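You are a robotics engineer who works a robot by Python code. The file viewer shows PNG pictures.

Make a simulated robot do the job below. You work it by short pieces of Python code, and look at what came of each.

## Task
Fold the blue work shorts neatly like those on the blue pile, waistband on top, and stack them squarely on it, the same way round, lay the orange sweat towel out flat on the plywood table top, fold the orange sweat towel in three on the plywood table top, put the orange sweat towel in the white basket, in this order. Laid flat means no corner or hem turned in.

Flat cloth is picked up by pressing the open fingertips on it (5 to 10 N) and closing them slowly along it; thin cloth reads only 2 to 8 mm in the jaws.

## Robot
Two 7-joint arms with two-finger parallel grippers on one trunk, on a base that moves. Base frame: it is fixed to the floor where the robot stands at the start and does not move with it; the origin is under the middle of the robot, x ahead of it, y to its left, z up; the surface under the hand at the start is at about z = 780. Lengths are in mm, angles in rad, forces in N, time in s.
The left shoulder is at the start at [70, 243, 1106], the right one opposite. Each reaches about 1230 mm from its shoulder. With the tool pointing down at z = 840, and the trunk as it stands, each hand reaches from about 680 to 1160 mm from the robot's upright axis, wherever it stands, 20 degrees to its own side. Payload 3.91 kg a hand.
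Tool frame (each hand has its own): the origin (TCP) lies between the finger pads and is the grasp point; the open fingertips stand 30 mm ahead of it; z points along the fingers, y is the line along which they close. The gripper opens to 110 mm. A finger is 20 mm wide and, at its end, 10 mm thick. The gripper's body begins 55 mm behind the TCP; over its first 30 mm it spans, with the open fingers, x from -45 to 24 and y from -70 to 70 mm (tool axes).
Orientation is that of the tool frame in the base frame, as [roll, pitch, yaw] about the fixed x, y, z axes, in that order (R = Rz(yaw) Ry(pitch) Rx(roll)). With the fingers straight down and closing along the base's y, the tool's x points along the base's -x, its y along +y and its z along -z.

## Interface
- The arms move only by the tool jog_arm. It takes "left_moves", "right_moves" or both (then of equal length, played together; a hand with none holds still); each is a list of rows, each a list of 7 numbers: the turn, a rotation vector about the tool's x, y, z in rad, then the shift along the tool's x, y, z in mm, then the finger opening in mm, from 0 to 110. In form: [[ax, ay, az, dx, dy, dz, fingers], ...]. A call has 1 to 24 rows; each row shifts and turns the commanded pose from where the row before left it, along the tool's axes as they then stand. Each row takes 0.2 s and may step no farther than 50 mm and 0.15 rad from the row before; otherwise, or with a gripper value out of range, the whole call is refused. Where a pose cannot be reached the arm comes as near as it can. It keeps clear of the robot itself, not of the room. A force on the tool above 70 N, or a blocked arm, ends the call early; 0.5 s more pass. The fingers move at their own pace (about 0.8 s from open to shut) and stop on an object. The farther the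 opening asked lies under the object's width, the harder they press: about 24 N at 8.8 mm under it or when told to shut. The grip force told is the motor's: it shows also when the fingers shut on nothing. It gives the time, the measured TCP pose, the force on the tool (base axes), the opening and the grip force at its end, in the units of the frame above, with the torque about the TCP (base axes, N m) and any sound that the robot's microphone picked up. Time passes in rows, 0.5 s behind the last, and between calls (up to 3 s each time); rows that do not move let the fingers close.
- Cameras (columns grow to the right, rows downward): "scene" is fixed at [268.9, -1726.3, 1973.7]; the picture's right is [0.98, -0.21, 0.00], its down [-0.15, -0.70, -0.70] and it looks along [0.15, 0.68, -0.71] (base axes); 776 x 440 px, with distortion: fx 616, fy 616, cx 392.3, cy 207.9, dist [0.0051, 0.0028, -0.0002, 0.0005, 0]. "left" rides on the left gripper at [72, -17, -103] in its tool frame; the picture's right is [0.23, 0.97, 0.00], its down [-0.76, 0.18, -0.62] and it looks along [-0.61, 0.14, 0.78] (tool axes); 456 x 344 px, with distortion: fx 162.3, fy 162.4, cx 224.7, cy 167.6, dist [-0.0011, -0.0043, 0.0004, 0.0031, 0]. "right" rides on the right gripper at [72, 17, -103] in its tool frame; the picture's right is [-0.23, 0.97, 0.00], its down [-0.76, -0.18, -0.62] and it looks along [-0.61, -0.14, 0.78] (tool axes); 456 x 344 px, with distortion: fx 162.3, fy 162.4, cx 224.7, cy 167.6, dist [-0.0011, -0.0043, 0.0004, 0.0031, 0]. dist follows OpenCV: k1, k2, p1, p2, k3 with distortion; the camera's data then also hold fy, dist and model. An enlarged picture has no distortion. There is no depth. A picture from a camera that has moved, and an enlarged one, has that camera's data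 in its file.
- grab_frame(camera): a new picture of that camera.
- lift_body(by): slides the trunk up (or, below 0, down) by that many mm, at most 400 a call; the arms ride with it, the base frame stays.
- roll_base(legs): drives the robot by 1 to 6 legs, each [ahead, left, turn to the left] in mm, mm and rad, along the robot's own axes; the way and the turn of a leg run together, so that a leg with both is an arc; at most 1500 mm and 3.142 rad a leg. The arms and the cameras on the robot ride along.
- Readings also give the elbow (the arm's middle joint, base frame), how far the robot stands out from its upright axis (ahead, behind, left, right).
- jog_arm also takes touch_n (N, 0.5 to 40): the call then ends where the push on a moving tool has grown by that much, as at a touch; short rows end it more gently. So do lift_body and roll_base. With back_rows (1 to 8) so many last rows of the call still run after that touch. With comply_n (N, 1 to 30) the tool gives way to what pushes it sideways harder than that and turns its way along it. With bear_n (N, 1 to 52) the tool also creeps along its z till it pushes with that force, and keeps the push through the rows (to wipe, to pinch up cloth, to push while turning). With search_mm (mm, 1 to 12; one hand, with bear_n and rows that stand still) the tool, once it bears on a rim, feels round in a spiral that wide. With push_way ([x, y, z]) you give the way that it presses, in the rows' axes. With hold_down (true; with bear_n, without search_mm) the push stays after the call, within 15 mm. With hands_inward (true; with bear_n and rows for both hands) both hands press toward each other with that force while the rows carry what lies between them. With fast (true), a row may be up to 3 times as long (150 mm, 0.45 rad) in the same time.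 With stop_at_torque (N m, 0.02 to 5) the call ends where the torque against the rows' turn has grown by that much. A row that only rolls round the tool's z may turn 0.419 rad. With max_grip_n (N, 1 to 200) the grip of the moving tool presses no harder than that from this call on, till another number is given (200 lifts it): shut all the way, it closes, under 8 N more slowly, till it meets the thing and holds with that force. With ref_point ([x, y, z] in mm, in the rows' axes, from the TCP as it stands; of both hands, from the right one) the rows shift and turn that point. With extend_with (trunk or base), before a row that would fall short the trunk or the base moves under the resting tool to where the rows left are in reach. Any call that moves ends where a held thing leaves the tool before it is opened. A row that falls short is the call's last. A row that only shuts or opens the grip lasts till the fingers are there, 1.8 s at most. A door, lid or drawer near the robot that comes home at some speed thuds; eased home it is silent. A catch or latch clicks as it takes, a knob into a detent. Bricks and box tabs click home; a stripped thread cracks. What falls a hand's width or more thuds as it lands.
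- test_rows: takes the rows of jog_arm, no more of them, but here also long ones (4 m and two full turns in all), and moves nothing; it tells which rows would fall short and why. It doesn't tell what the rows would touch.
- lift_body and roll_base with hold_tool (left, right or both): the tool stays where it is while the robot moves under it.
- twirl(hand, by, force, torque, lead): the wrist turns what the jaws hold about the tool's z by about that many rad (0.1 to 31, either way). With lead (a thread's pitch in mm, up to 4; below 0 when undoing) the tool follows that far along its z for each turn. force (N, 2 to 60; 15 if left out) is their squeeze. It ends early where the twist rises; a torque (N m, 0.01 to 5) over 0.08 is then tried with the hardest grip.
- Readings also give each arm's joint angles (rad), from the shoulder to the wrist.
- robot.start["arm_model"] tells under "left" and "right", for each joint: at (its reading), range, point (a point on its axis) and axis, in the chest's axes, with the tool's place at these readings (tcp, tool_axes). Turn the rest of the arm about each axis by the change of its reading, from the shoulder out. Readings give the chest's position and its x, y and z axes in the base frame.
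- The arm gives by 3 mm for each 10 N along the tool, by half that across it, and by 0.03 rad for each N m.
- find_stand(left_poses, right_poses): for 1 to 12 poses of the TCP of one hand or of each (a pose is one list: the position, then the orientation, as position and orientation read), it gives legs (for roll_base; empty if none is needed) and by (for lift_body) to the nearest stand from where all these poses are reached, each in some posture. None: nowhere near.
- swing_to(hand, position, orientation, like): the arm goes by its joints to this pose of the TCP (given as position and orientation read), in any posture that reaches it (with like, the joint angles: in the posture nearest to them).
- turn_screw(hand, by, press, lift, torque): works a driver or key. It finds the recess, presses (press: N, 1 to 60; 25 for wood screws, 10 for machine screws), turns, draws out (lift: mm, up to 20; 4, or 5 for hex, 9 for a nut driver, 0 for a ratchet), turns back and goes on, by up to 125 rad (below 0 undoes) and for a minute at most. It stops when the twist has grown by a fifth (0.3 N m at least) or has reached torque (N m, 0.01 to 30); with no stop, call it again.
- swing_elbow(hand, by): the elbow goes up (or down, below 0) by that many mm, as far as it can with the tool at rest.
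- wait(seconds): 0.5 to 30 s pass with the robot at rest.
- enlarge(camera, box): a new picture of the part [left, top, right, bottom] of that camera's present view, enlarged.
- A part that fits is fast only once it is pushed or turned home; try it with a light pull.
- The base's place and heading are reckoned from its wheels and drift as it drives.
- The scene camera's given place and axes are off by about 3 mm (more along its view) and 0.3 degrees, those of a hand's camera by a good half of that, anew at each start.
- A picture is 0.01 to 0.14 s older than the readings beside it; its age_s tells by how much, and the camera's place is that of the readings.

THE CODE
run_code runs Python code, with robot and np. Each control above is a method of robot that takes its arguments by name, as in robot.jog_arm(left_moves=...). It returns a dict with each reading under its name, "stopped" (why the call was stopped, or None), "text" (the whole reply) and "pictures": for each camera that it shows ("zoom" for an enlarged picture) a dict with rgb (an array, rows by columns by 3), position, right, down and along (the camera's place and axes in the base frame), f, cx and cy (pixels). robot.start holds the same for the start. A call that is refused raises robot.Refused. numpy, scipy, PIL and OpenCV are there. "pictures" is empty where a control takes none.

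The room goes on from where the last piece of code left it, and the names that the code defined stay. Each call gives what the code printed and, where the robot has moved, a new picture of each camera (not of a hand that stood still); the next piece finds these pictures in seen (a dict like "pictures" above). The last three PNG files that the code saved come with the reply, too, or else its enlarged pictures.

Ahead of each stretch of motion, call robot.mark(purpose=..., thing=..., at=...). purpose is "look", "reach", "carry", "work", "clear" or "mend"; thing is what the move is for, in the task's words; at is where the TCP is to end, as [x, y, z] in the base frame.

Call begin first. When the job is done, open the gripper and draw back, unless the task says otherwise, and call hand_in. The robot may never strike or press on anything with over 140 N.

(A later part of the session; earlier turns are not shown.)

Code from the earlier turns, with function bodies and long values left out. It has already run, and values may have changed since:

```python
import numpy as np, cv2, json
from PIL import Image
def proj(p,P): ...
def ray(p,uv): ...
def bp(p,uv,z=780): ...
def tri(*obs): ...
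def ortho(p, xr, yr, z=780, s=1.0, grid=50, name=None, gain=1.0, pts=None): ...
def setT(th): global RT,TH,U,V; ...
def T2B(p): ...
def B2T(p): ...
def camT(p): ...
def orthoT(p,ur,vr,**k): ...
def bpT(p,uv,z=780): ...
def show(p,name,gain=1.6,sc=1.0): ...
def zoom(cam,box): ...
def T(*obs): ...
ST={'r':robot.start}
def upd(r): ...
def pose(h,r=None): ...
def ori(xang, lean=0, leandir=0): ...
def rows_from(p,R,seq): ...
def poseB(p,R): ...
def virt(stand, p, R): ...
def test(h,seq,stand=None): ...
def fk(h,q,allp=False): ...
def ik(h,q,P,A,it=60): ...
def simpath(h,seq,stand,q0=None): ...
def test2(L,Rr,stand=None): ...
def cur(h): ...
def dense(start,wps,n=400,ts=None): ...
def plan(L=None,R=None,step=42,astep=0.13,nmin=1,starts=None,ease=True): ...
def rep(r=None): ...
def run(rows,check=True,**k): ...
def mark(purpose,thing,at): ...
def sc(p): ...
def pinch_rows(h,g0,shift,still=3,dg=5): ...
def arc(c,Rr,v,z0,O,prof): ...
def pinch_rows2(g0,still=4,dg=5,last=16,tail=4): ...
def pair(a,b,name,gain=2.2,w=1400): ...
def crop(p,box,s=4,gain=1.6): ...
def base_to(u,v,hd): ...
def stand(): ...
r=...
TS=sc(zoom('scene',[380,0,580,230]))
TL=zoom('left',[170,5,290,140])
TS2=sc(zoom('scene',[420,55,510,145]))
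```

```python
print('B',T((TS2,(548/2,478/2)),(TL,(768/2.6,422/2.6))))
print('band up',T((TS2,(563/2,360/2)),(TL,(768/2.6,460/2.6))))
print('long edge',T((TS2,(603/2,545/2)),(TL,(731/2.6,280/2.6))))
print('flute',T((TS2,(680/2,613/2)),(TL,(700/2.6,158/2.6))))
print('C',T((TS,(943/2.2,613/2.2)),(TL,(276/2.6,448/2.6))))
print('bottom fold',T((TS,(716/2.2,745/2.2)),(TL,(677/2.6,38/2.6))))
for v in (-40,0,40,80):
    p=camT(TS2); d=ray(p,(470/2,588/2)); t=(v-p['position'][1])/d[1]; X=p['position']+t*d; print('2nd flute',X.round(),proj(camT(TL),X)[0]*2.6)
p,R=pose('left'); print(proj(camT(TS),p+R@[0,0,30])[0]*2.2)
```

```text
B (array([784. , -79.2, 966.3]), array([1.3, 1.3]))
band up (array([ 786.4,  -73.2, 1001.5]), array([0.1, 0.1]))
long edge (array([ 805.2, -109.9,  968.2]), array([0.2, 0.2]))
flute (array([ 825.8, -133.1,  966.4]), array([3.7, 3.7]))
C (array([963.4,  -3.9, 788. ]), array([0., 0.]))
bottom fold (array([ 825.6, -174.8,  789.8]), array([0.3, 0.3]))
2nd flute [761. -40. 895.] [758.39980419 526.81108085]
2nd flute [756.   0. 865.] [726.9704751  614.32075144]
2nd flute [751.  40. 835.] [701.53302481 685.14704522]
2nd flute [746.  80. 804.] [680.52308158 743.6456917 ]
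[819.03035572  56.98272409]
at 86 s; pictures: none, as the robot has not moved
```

```python
Lw=[((790,-35,1195),ori(270),0),((735,-32,1145),ori(270),0),((680,-30,1100),ori(270),0)]
Rw=[((640,-580,965),ori(150,18,0),36),((850,-330,985),ori(215,6,0),34),((945,-30,900),ori(265),33)]
rows=plan(Lw,Rw,step=45);print(len(rows['left_moves']))
print(robot.test_rows(**{k:v[:24] for k,v in rows.items()})['text'])
st=(*stand(),190)
simpath('right',Rw,st)
```

```text
26
right hand would fall short: row 17, 18, 19, 20, 21, 22, 23, 24 (row 17: joint 1, 2 at its end (1 is at the shoulder); short by 29.0 mm and 0.087 rad; another posture of the arm reaches the last pose; with extend_with the robot looks for a place from which the rows are in reach)
right [ 640 -580  965] [-1.02  1.97  0.57  2.17  1.17 -0.87  1.55] err 0.000 elbow [ 267. -881. 1394.]
right [ 850 -330  985] [-1.15  2.57  0.81  1.69  1.77 -0.91  0.36] err 0.274 elbow [ 509. -677. 1469.]
right [945 -30 900] [-1.15  2.57  0.96  1.45  1.86 -0.94 -0.35] err 1.600 elbow [ 509. -673. 1474.]
at 87 s; pictures: scene
```

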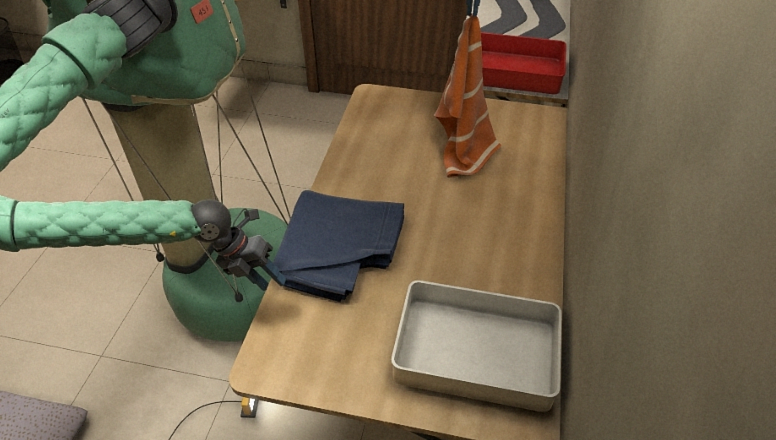

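```python
mark('reach','orange sweat towel',(900,-230,990))
r=run(plan(Lw,[((510,-700,935),ori(100,25,0),38),((545,-680,970),ori(112,18,0),36),((590,-650,1000),ori(130,10,0),33)],step=35))
P=poseB((900,-230,990),ori(250))
def seed(h,q,p,R):
    s=ST['r']; Rc=np.array(s['chest axes']).T; c=np.array(s['chest position'])
    return ik(h,q,Rc.T@(T2B(p)-c),Rc.T@RT@R,200)
q,e=seed('right',[1.3,0.9,-1.4,1.5,1.4,-1.5,-0.3],(900,-230,990),ori(250));print(q.round(2),e)
r=upd(robot.swing_to(hand='right',position=P[:3],orientation=P[3:],like=[float(x) for x in q])); rep(r)
TS=sc(zoom('scene',[380,60,580,220]));show(TS,'a.png',1.4,1.8)
print(B2T(ST['r']['right_elbow']))
```

```text
stopped: None  t= 89.4
left [ 681.5  -29.8 1099.6] z [ 0.   -0.01 -1.  ] xang -90 F [ 0.1  0.4 -0.2] g 3.4 19.9 q [ 1.46  0.82 -1.44  2.13 -1.61  1.64 -0.21]
right [ 591.1 -650.  1000. ] z [ 0.18 -0.   -0.98] xang 130 F [0.  0.  0.3] g 33.8 0.1 q [-0.81  1.73  0.52  2.19  1.36 -1.13  1.59]
[ 1.35  0.45 -1.45  1.44  1.37 -1.57 -0.3 ] 5.497768790262883e-06
stopped: None  t= 98.7
left [ 681.5  -27.9 1099. ] z [ 0.   -0.01 -1.  ] xang -90 F [ 0.3  0.1 -0.5] g 3.4 19.7 q [ 1.46  0.82 -1.44  2.14 -1.61  1.64 -0.2 ]
right [ 900.1 -229.8  990.3] z [-0. -0. -1.] xang -110 F [0.  0.  0.5] g 33.8 0.0 q [ 1.33  0.46 -1.41  1.48  1.34 -1.6  -0.28]
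[ 563.71429888 -611.51957388 1181.        ]
at 99 s; pictures: scene, right, left, a.png
```

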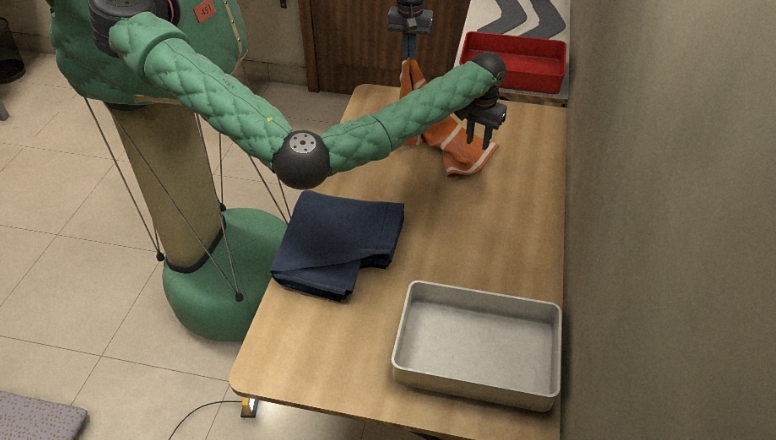

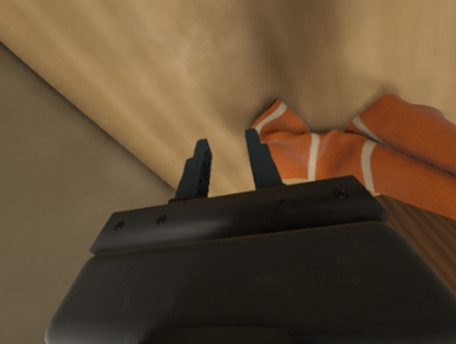

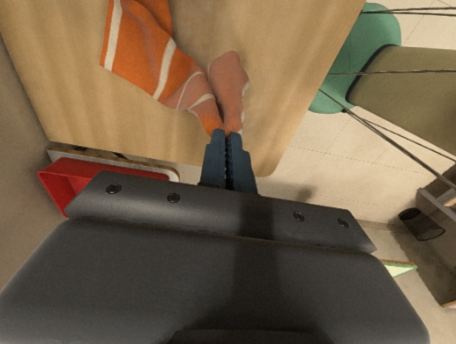

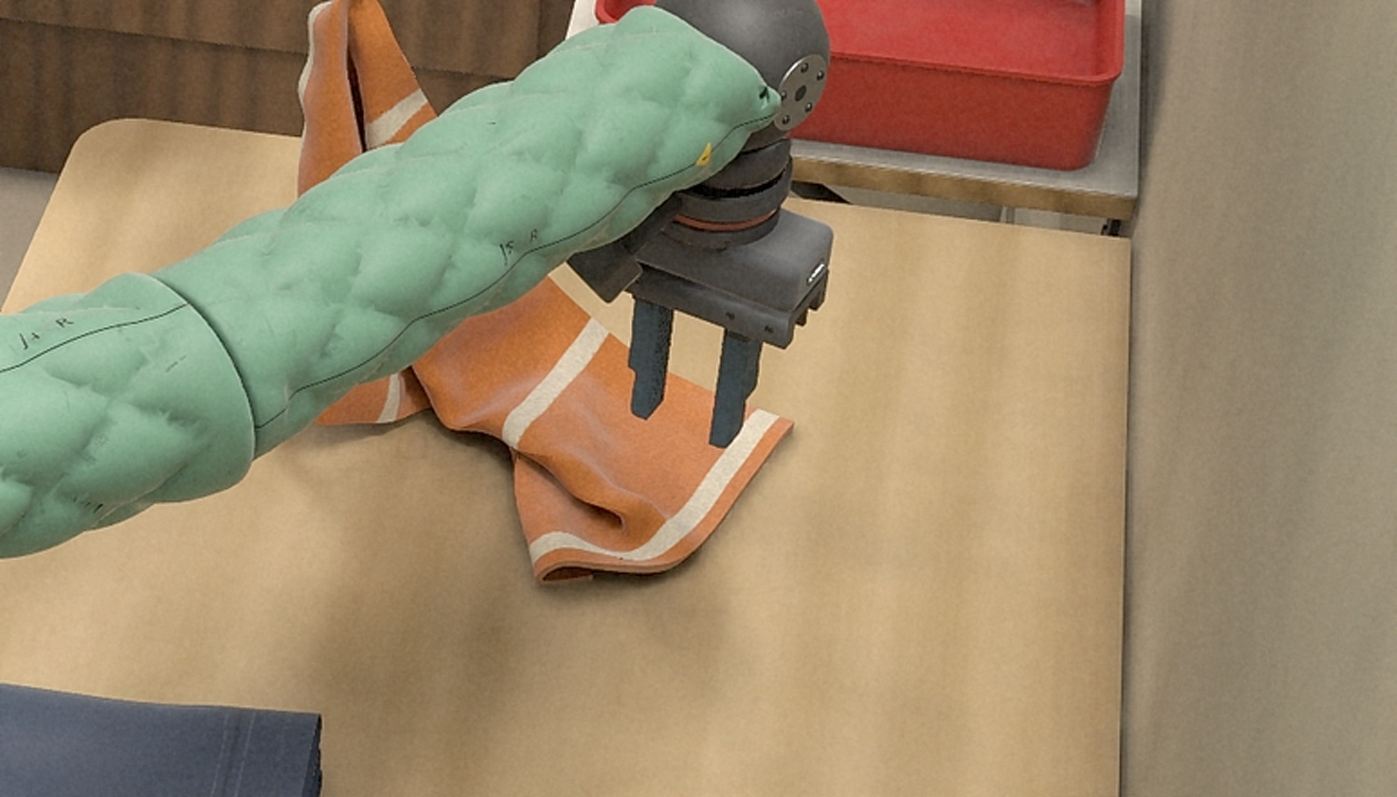

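```python
TL=zoom('left',[70,0,210,106])
a=orthoT(TL,(800,1020),(-160,60),z=785,s=3,grid=20,gain=1.3)
b=orthoT(TS,(800,1020),(-160,60),z=785,s=3,grid=20,gain=1.3)
Image.fromarray(np.hstack([a,b])).save('a.png')
```

```text
at 99 s; pictures: a.png
```

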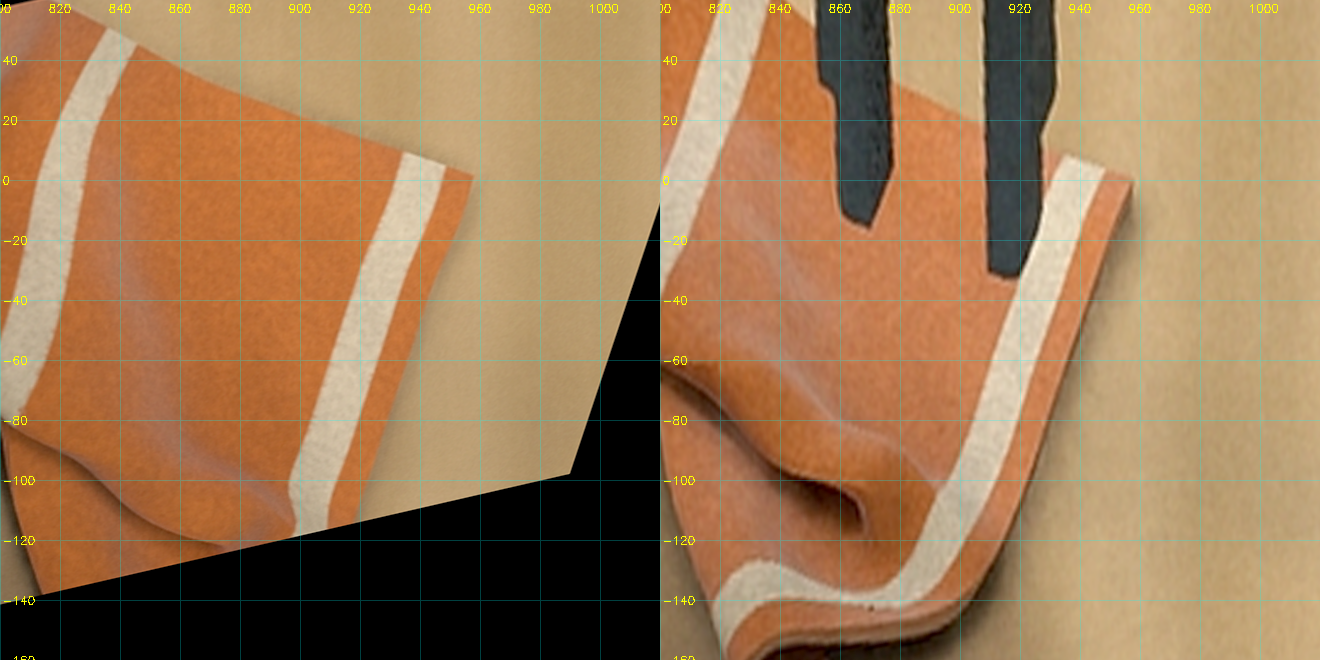

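```python
mark('reach','orange sweat towel',(928,-2,814))
r=run(plan(None,[((922,-60,920),ori(250),36),((928,-4,860),ori(250),36),((928,-2,818),ori(250),36)],step=38))
mark('work','orange sweat towel',(928,-2,813))
r=run({'right_moves':pinch_rows2(36,still=3,dg=5,last=16,tail=4)},check=False,bear_n=7)
show(zoom('right',[150,70,310,190]),'a.png',1.6,2)
```

```text
stopped: None  t= 101.2
left [ 681.4  -28.  1099.1] z [ 0.   -0.01 -1.  ] xang -90 F [-0.   0.3 -0.3] g 3.4 20.1 q [ 1.46  0.82 -1.44  2.14 -1.62  1.64 -0.19]
right [928.7  -1.5 817.8] z [ 0. -0. -1.] xang -110 F [-0.1 -0.   0.2] g 33.8 0.1 q [ 1.21  0.01 -1.51  1.    1.22 -1.41 -0.29]
stopped: None  t= 104.1
left [ 681.4  -27.9 1099. ] z [ 0.   -0.01 -1.  ] xang -90 F [-0.1  0.2 -0.4] g 3.4 20.3 q [ 1.46  0.82 -1.44  2.14 -1.62  1.64 -0.2 ]
right [928.9  -1.7 812.7] z [ 0.01 -0.   -1.  ] xang -110 F [ 0.6 -1.4  7.2] g 8.5 23.7 q [ 1.2   0.01 -1.51  0.99  1.21 -1.4  -0.29]
at 104 s; pictures: scene, right, a.png
```

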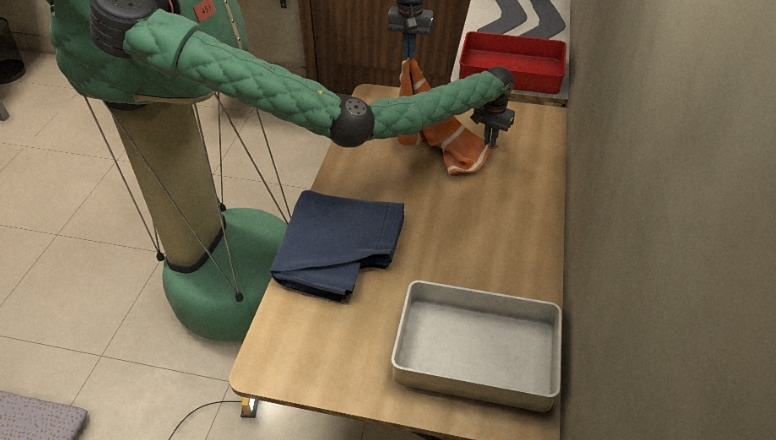

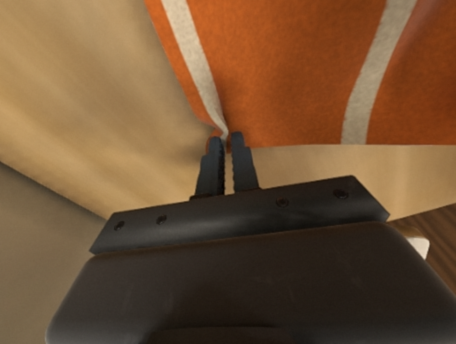

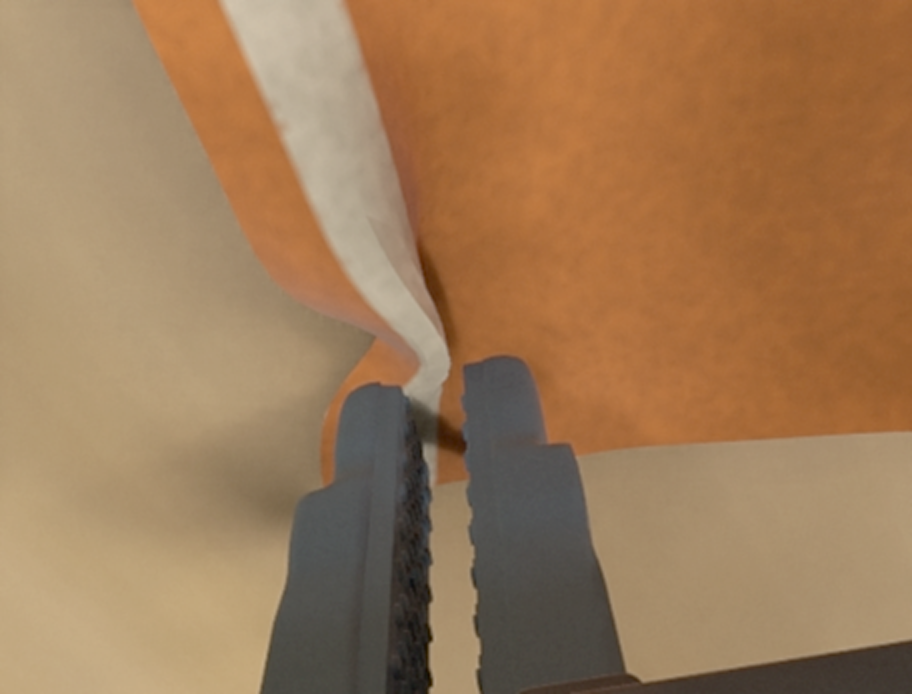

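```python
mark('carry','orange sweat towel',(935,-10,900))
r=run(plan(None,[((930,-4,850),ori(251),0),((935,-10,900),ori(254),0)],step=20))
show(zoom('right',[150,50,330,190]),'a.png',1.6,2)
```

```text
stopped: None  t= 105.7
left [ 681.6  -27.9 1099.3] z [ 0.   -0.01 -1.  ] xang -90 F [ 0.   0.2 -0.5] g 3.4 20.2 q [ 1.46  0.82 -1.44  2.14 -1.62  1.64 -0.2 ]
right [935.6 -10.2 897.5] z [-0.  0. -1.] xang -106 F [-0.   0.1  0.1] g 3.1 23.8 q [ 1.28  0.05 -1.47  1.07  1.26 -1.5  -0.34]
at 106 s; pictures: scene, right, a.png
```

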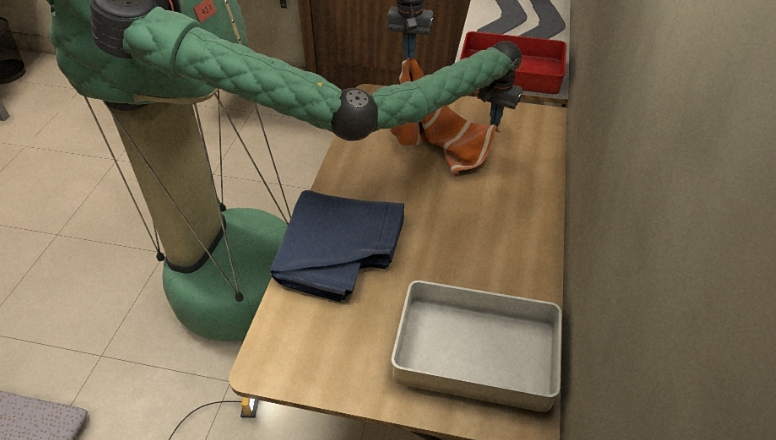

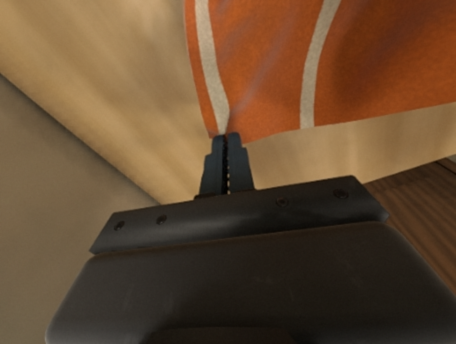

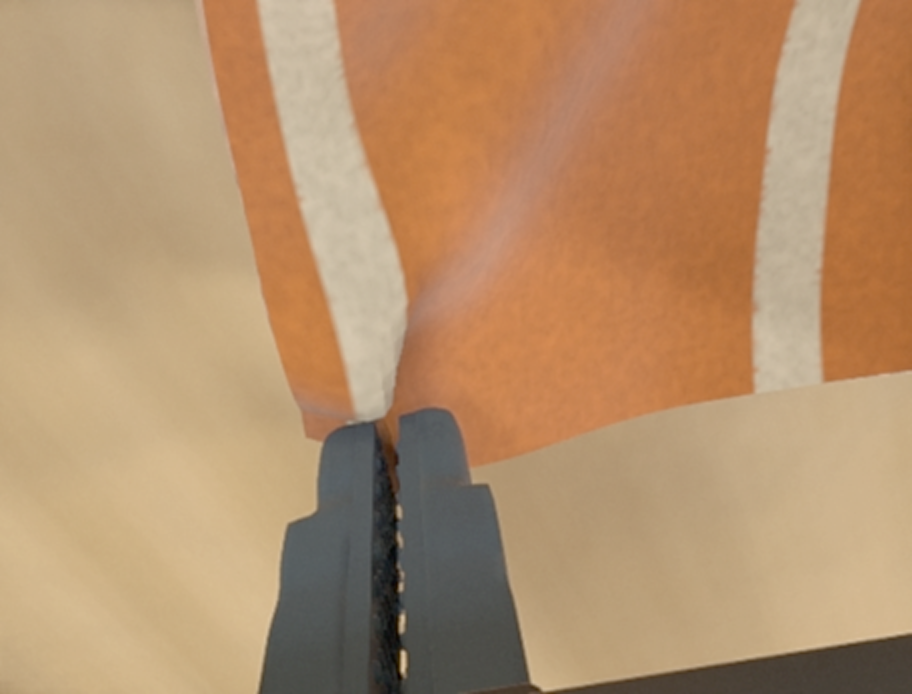

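```python
mark('work','orange sweat towel',(990,-230,1140))
Lw=[((660,-80,1125),ori(270),0),((630,-160,1140),ori(270),0),((605,-230,1140),ori(270),0)]
Rw=[((955,-70,1030),ori(262),0),((975,-160,1120),ori(268),0),((990,-230,1140),ori(270),0)]
r=run(plan(Lw,Rw,step=32))
TS=sc(zoom('scene',[340,30,580,230]));show(TS,'a.png',1.4,1.9)
```

```text
stopped: None  t= 109.5
left [ 604.4 -232.8 1139.5] z [-0.  0. -1.] xang -90 F [ 0.2  0.3 -0.5] g 3.4 20.5 q [ 1.52  0.42 -1.44  2.1  -1.56  1.69  0.17]
right [ 990.7 -230.5 1139.3] z [-0.01  0.01 -1.  ] xang -90 F [-0.1  0.1  0. ] g 2.9 24.3 q [ 1.5   0.34 -1.35  1.2   1.44 -1.72 -0.78]
at 109 s; pictures: scene, right, left, a.png
```

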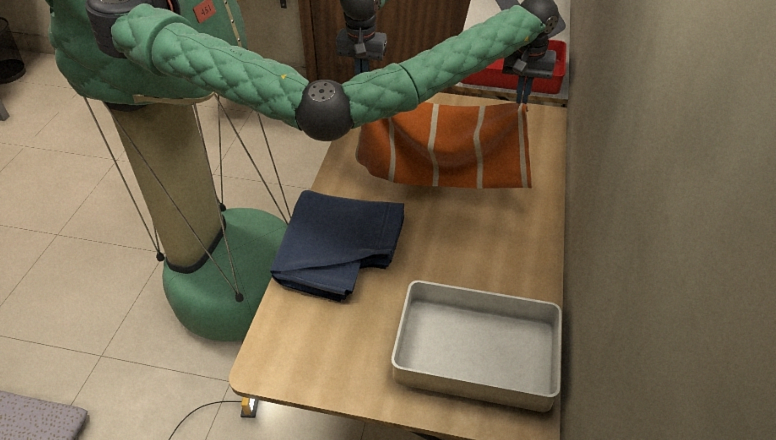

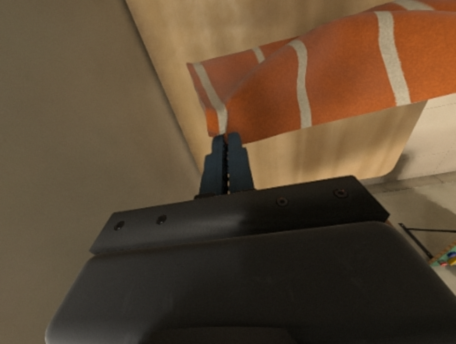

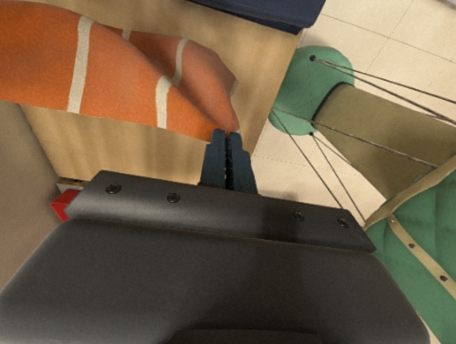

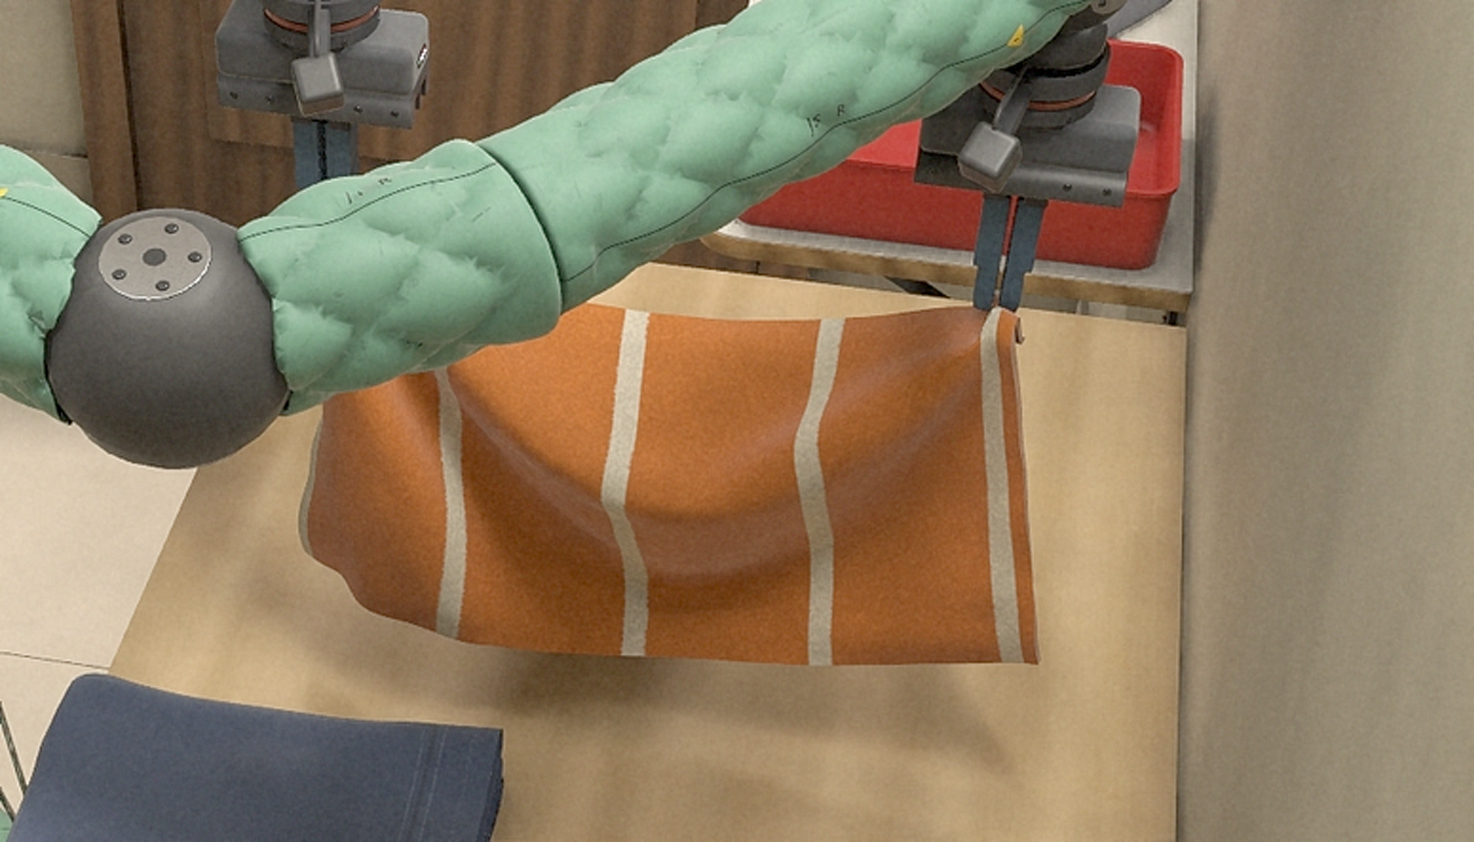

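```python
TL=zoom('left',[0,0,290,160]);TR=zoom('right',[170,0,456,160]);pair(TL,TR,'a.png',1.3,1600)
def onv(p,uv,v):
    p=camT(p); d=ray(p,uv); return p['position']+d*(v-p['position'][1])/d[1]
for uv in [(1039,663),(1008,662),(820,664),(634,656),(448,638),(303,540),(832,320),(636,311)]:
    print(uv,onv(TS,np.array(uv)/1.9,-232).round())
rr=robot.grab_frame(camera='right')['pictures']['right']
print('D',T((TS,(1039/1.9,663/1.9)),(rr,(187,63))))
print('s3 top',T((TS,(832/1.9,320/1.9)),(rr,(307,127))),'s2 top',T((TS,(636/1.9,311/1.9)),(rr,(403,105))))
```

```text
(1039, 663) [1056. -232.  842.]
(1008, 662) [1037. -232.  840.]
(820, 664) [ 921. -232.  815.]
(634, 656) [ 800. -232.  799.]
(448, 638) [ 675. -232.  792.]
(303, 540) [ 578. -232.  861.]
(832, 320) [ 900. -232. 1084.]
(636, 311) [ 787. -232. 1074.]
D (array([1049.7, -284.8,  890.5]), array([1.3, 1.3]))
s3 top (array([ 899.2, -201.8, 1062.5]), array([0.3, 0.3])) s2 top (array([ 782.9, -194.5, 1046. ]), array([0.4, 0.4]))
at 113 s; pictures: a.png
```

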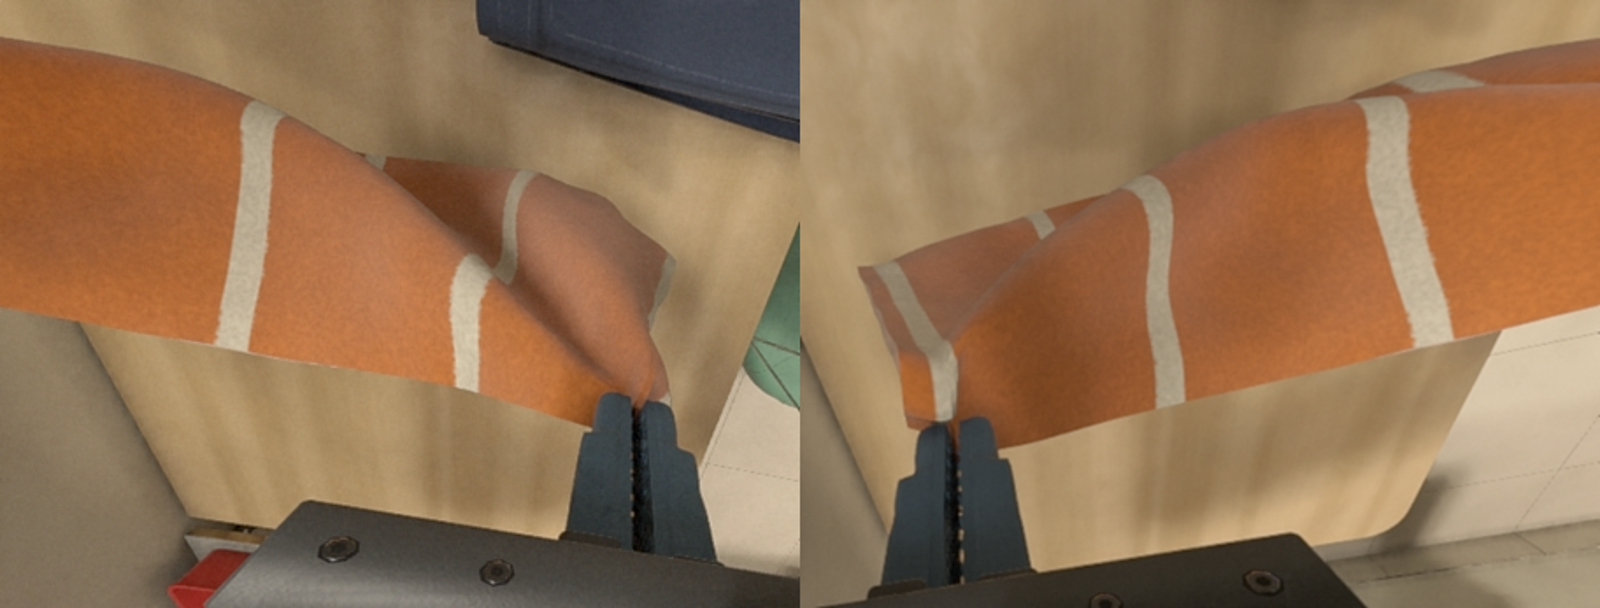

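```python
mark('work','orange sweat towel',(1005,-230,1110))
r=run(plan([((584,-231,1110),ori(270),0)],[((1005,-231,1110),ori(270),0)],step=10))
TS=sc(zoom('scene',[340,60,580,230]));show(TS,'a.png',1.4,1.9)
TL=zoom('left',[0,0,290,160]);TR=zoom('right',[170,0,456,160]);pair(TL,TR,'b.png',1.3,1600)
```

```text
stopped: None  t= 114.4
left [ 584.4 -231.5 1109.9] z [ 0.01  0.   -1.  ] xang -90 F [ 0.7  0.2 -0.5] g 3.4 20.5 q [ 1.49  0.42 -1.47  2.15 -1.61  1.67  0.21]
right [1004.4 -231.  1109.6] z [ 0. -0. -1.] xang -90 F [-0.4  0.2  0.2] g 2.9 24.3 q [ 1.48  0.32 -1.36  1.16  1.4  -1.69 -0.82]
at 115 s; pictures: scene, right, left, a.png, b.png
```

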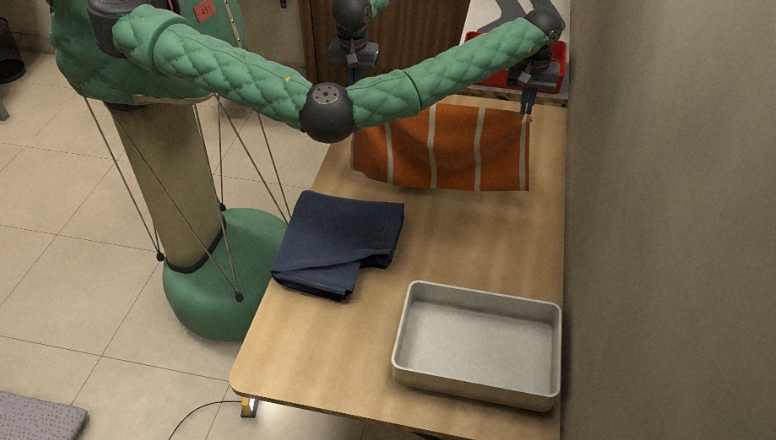

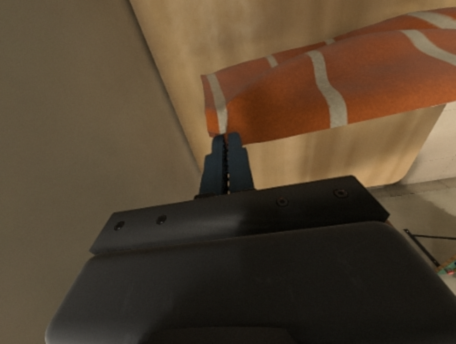

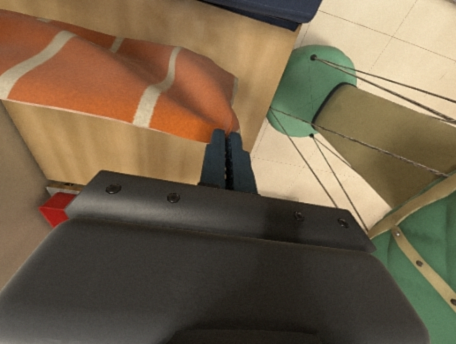

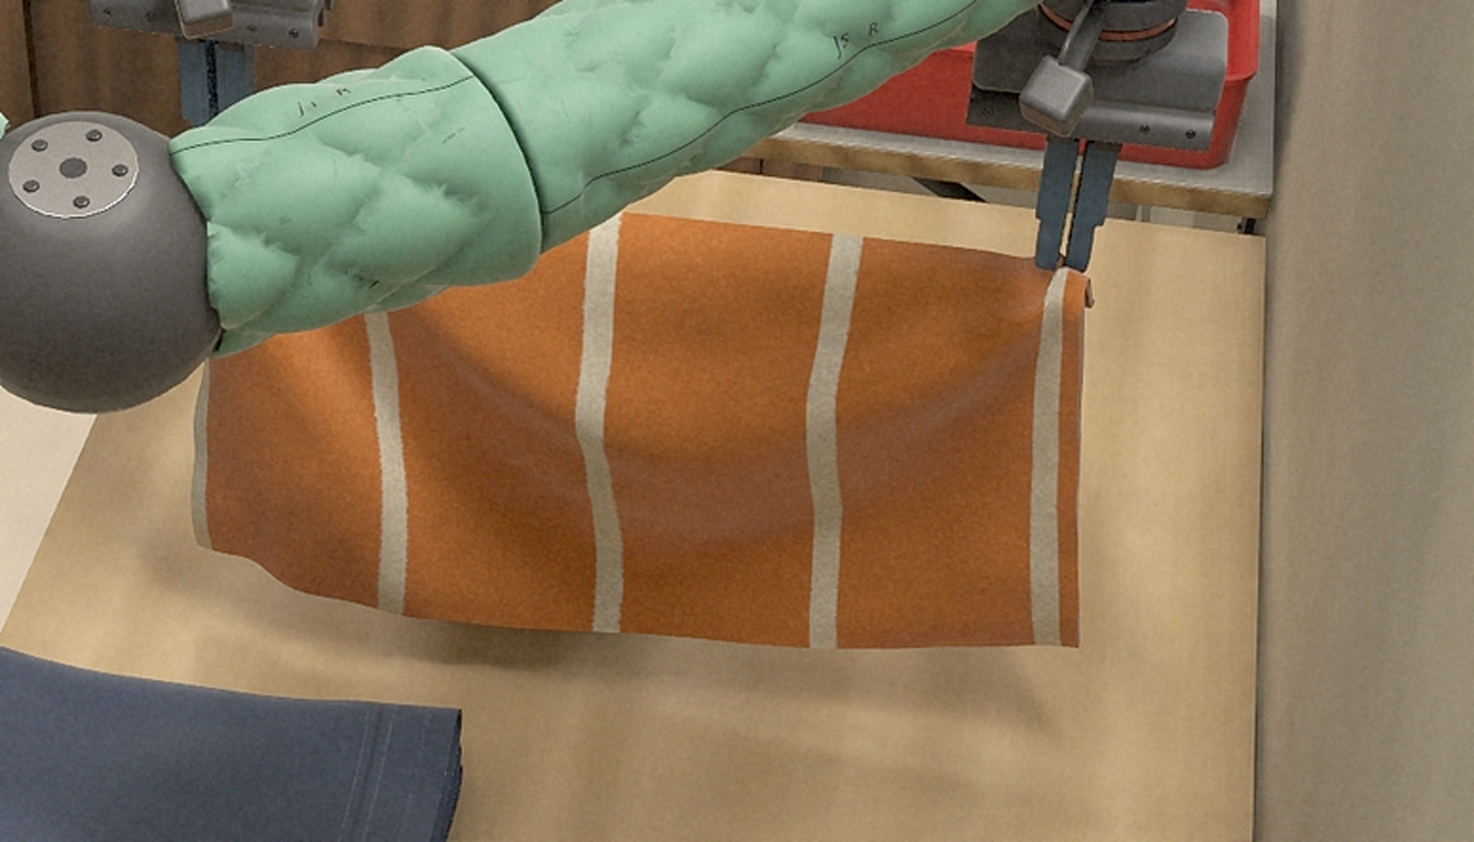

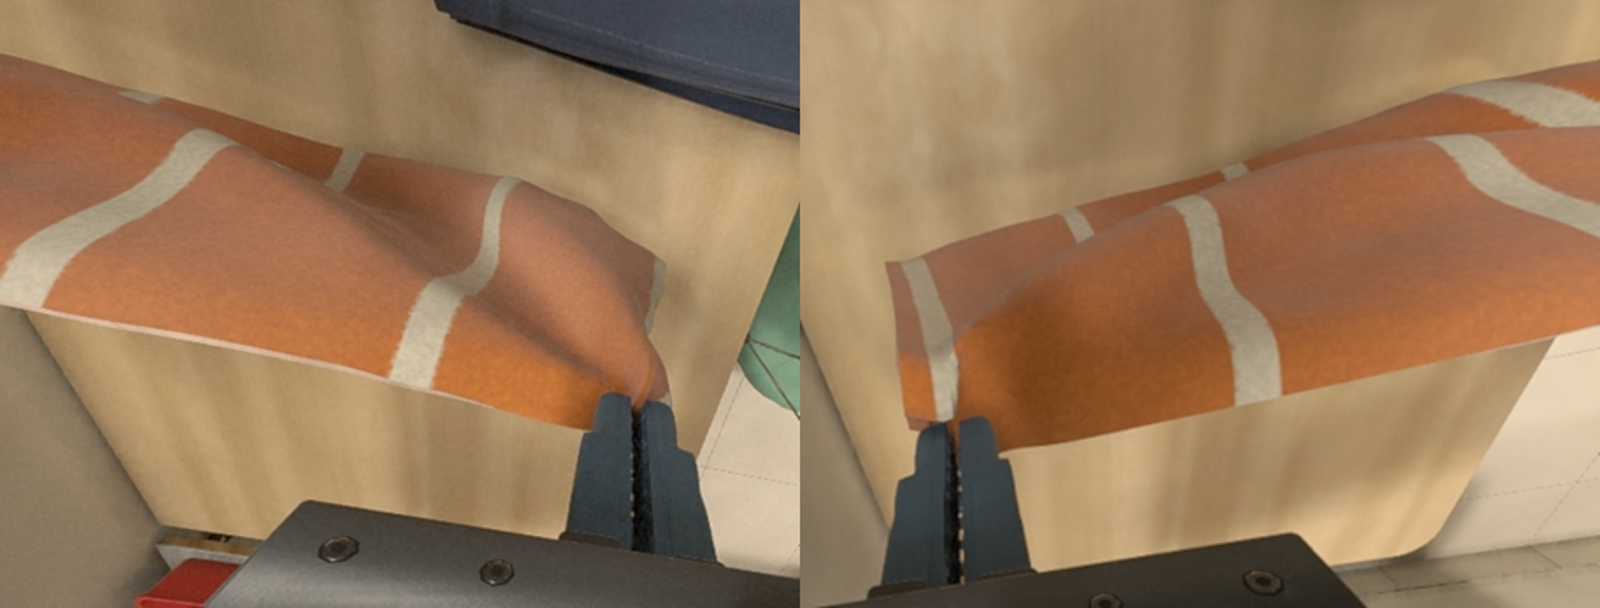

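```python
lay=[(-212,1078),(-165,1035),(-95,975),(-25,905),(30,848),(62,819)]
mark('work','orange sweat towel',(1005,62,819))
r=run(plan([((583,v,z),ori(270),0) for v,z in lay],[((1006,v,z),ori(270),0) for v,z in lay],step=28))
TS=sc(zoom('scene',[340,70,580,220]));show(TS,'a.png',1.4,1.9)
```

```text
NOT RUN: right hand would fall short: row 15, 16 (row 15: joint 2 at its end (1 is at the shoulder); short by 10.0 mm and 0.0 rad; the last pose is in reach with the trunk moved by -450.0 mm; with extend_with the robot looks for a place from which the rows are in reach)
at 115 s; pictures: scene, a.png
```

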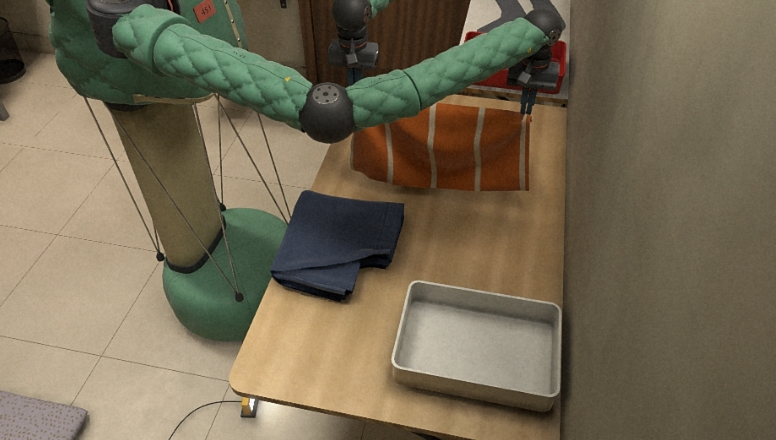

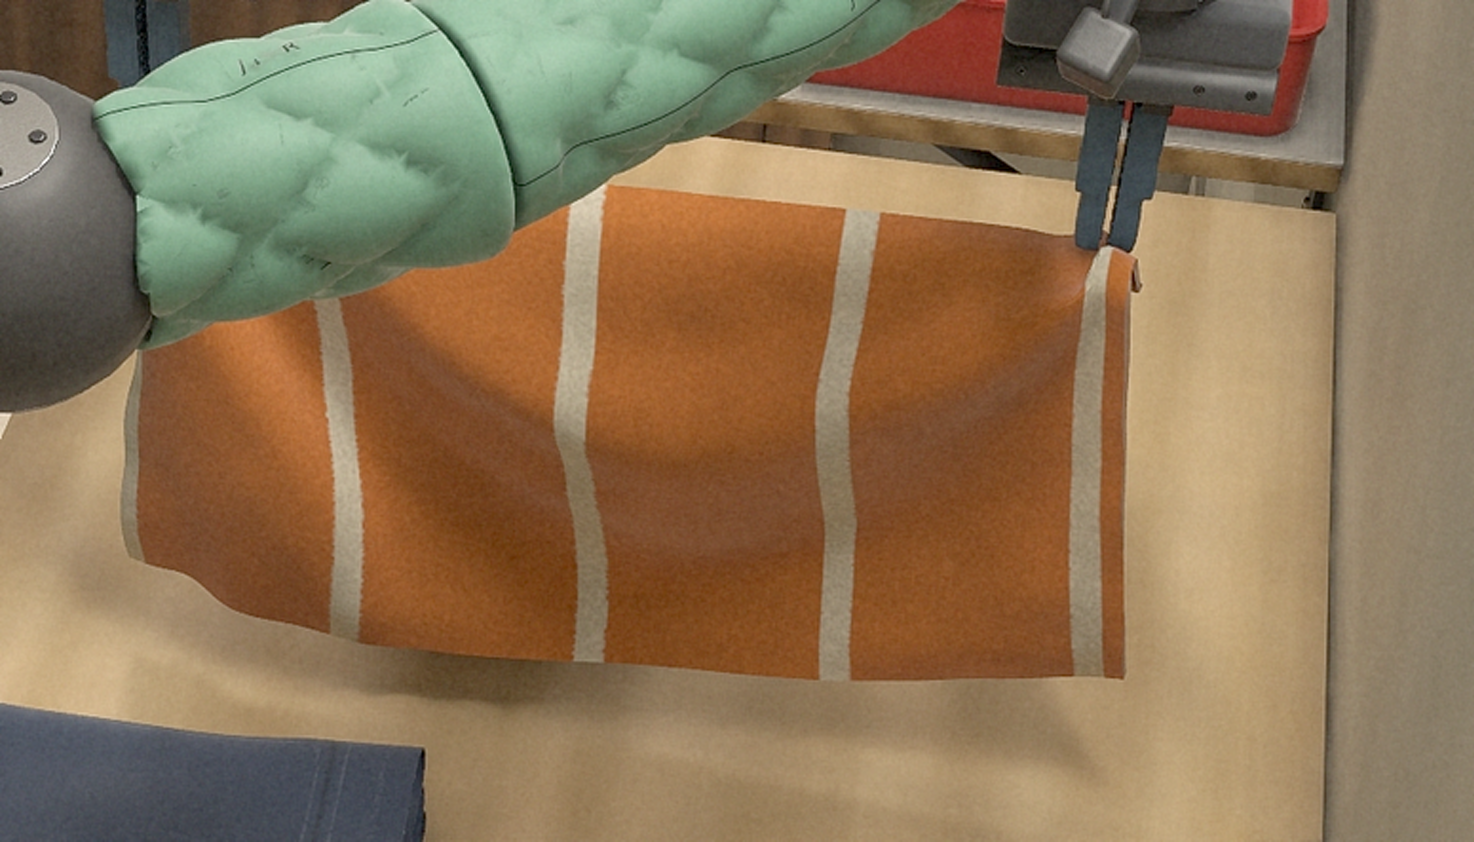

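```python
lay=[(-8,-212,1078),(-22,-165,1035),(-33,-95,975),(-35,-25,905),(-35,30,848),(-35,60,819)]
mark('work','orange sweat towel',(971,60,819))
r=run(plan([((583+d,v,z),ori(270),0) for d,v,z in lay],[((1006+d,v,z),ori(270),0) for d,v,z in lay],step=28))
TS=sc(zoom('scene',[330,70,570,220]));show(TS,'a.png',1.4,1.9)
```

```text
stopped: None  t= 118.8
left [545.9  60.9 819.4] z [-0. -0. -1.] xang -89 F [1.  0.1 0.1] g 3.4 20.4 q [ 1.15  1.   -1.76  2.28 -2.12  1.32 -0.13]
right [970.7  59.9 820.3] z [ 0. -0. -1.] xang -90 F [-0.7 -0.3  2.3] g 2.9 23.4 q [ 1.22 -0.2  -1.48  0.63  1.23 -1.38 -0.79]
at 119 s; pictures: scene, right, left, a.png
```

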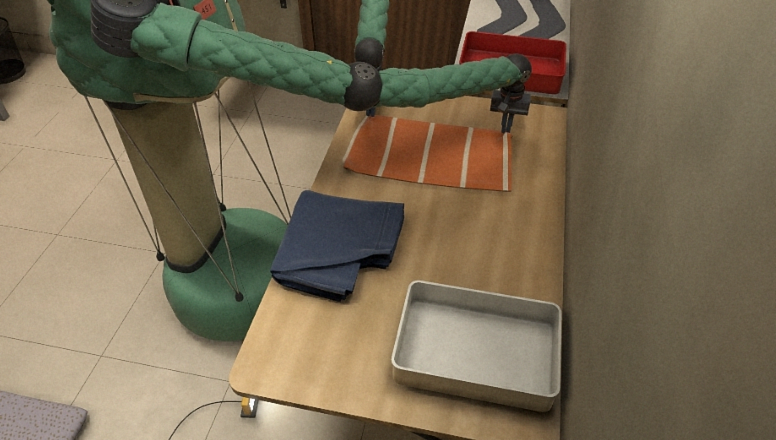

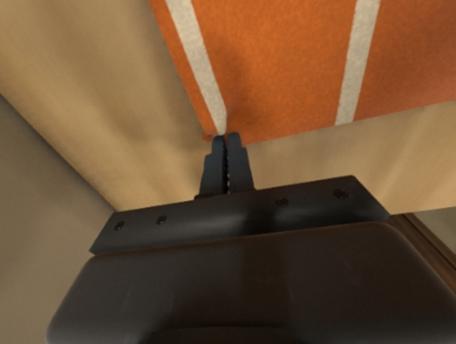

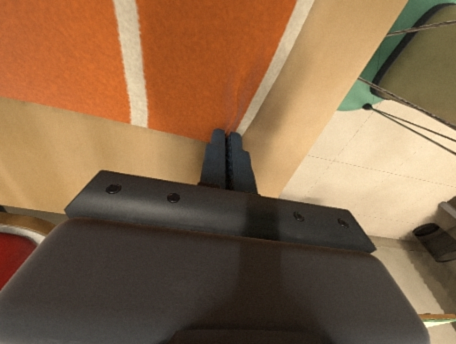

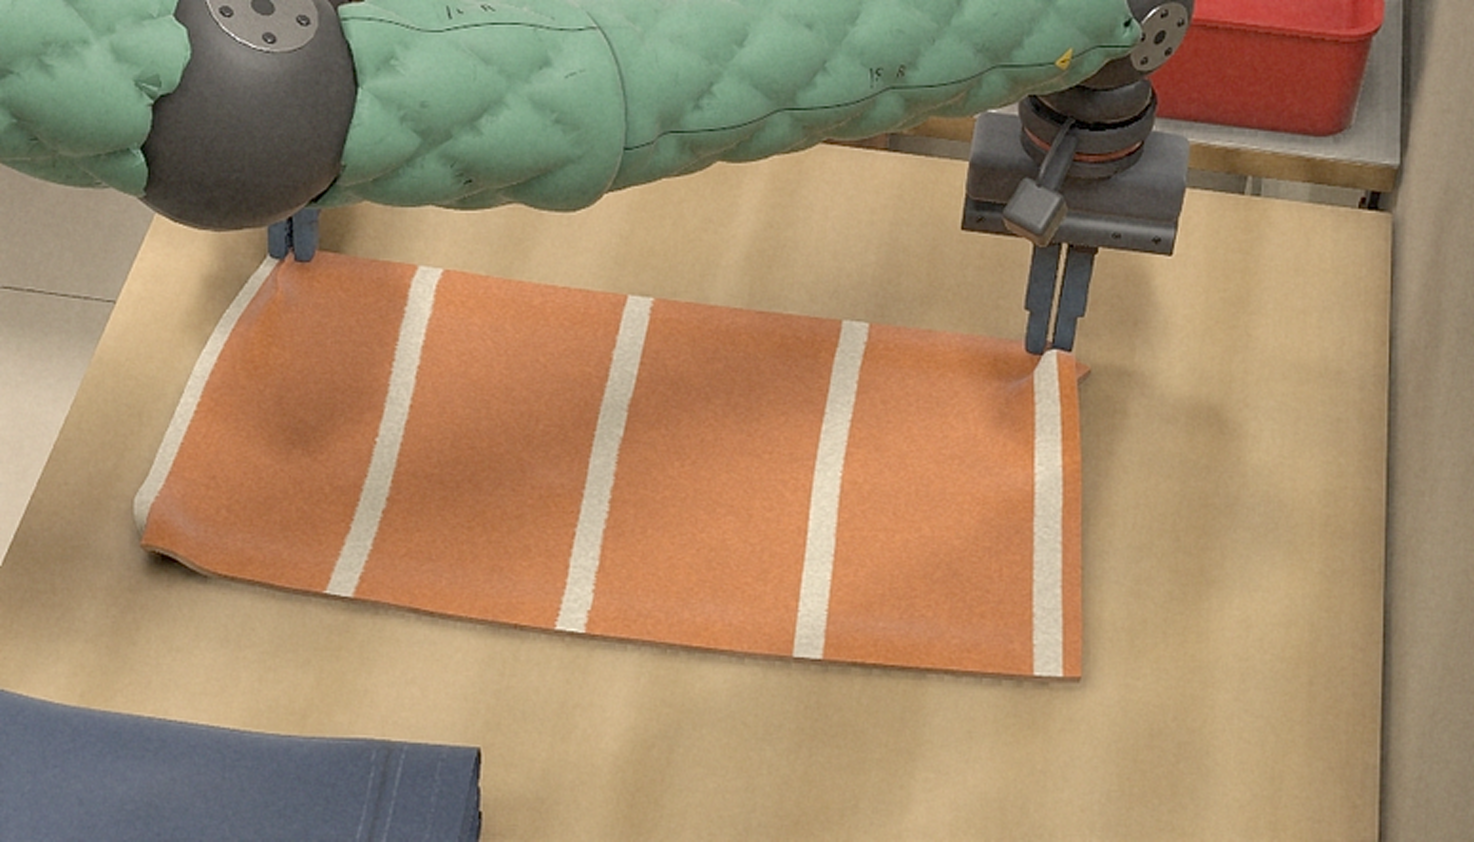

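```python
a=zoom('scene',[335,150,375,180]);b=zoom('scene',[490,115,530,145]);pair(a,b,'a.png',1.4,1500)
a=zoom('left',[170,90,290,180]);b=zoom('right',[170,90,290,180]);pair(a,b,'b.png',1.5,1400)
```

```text
at 119 s; pictures: a.png, b.png
```

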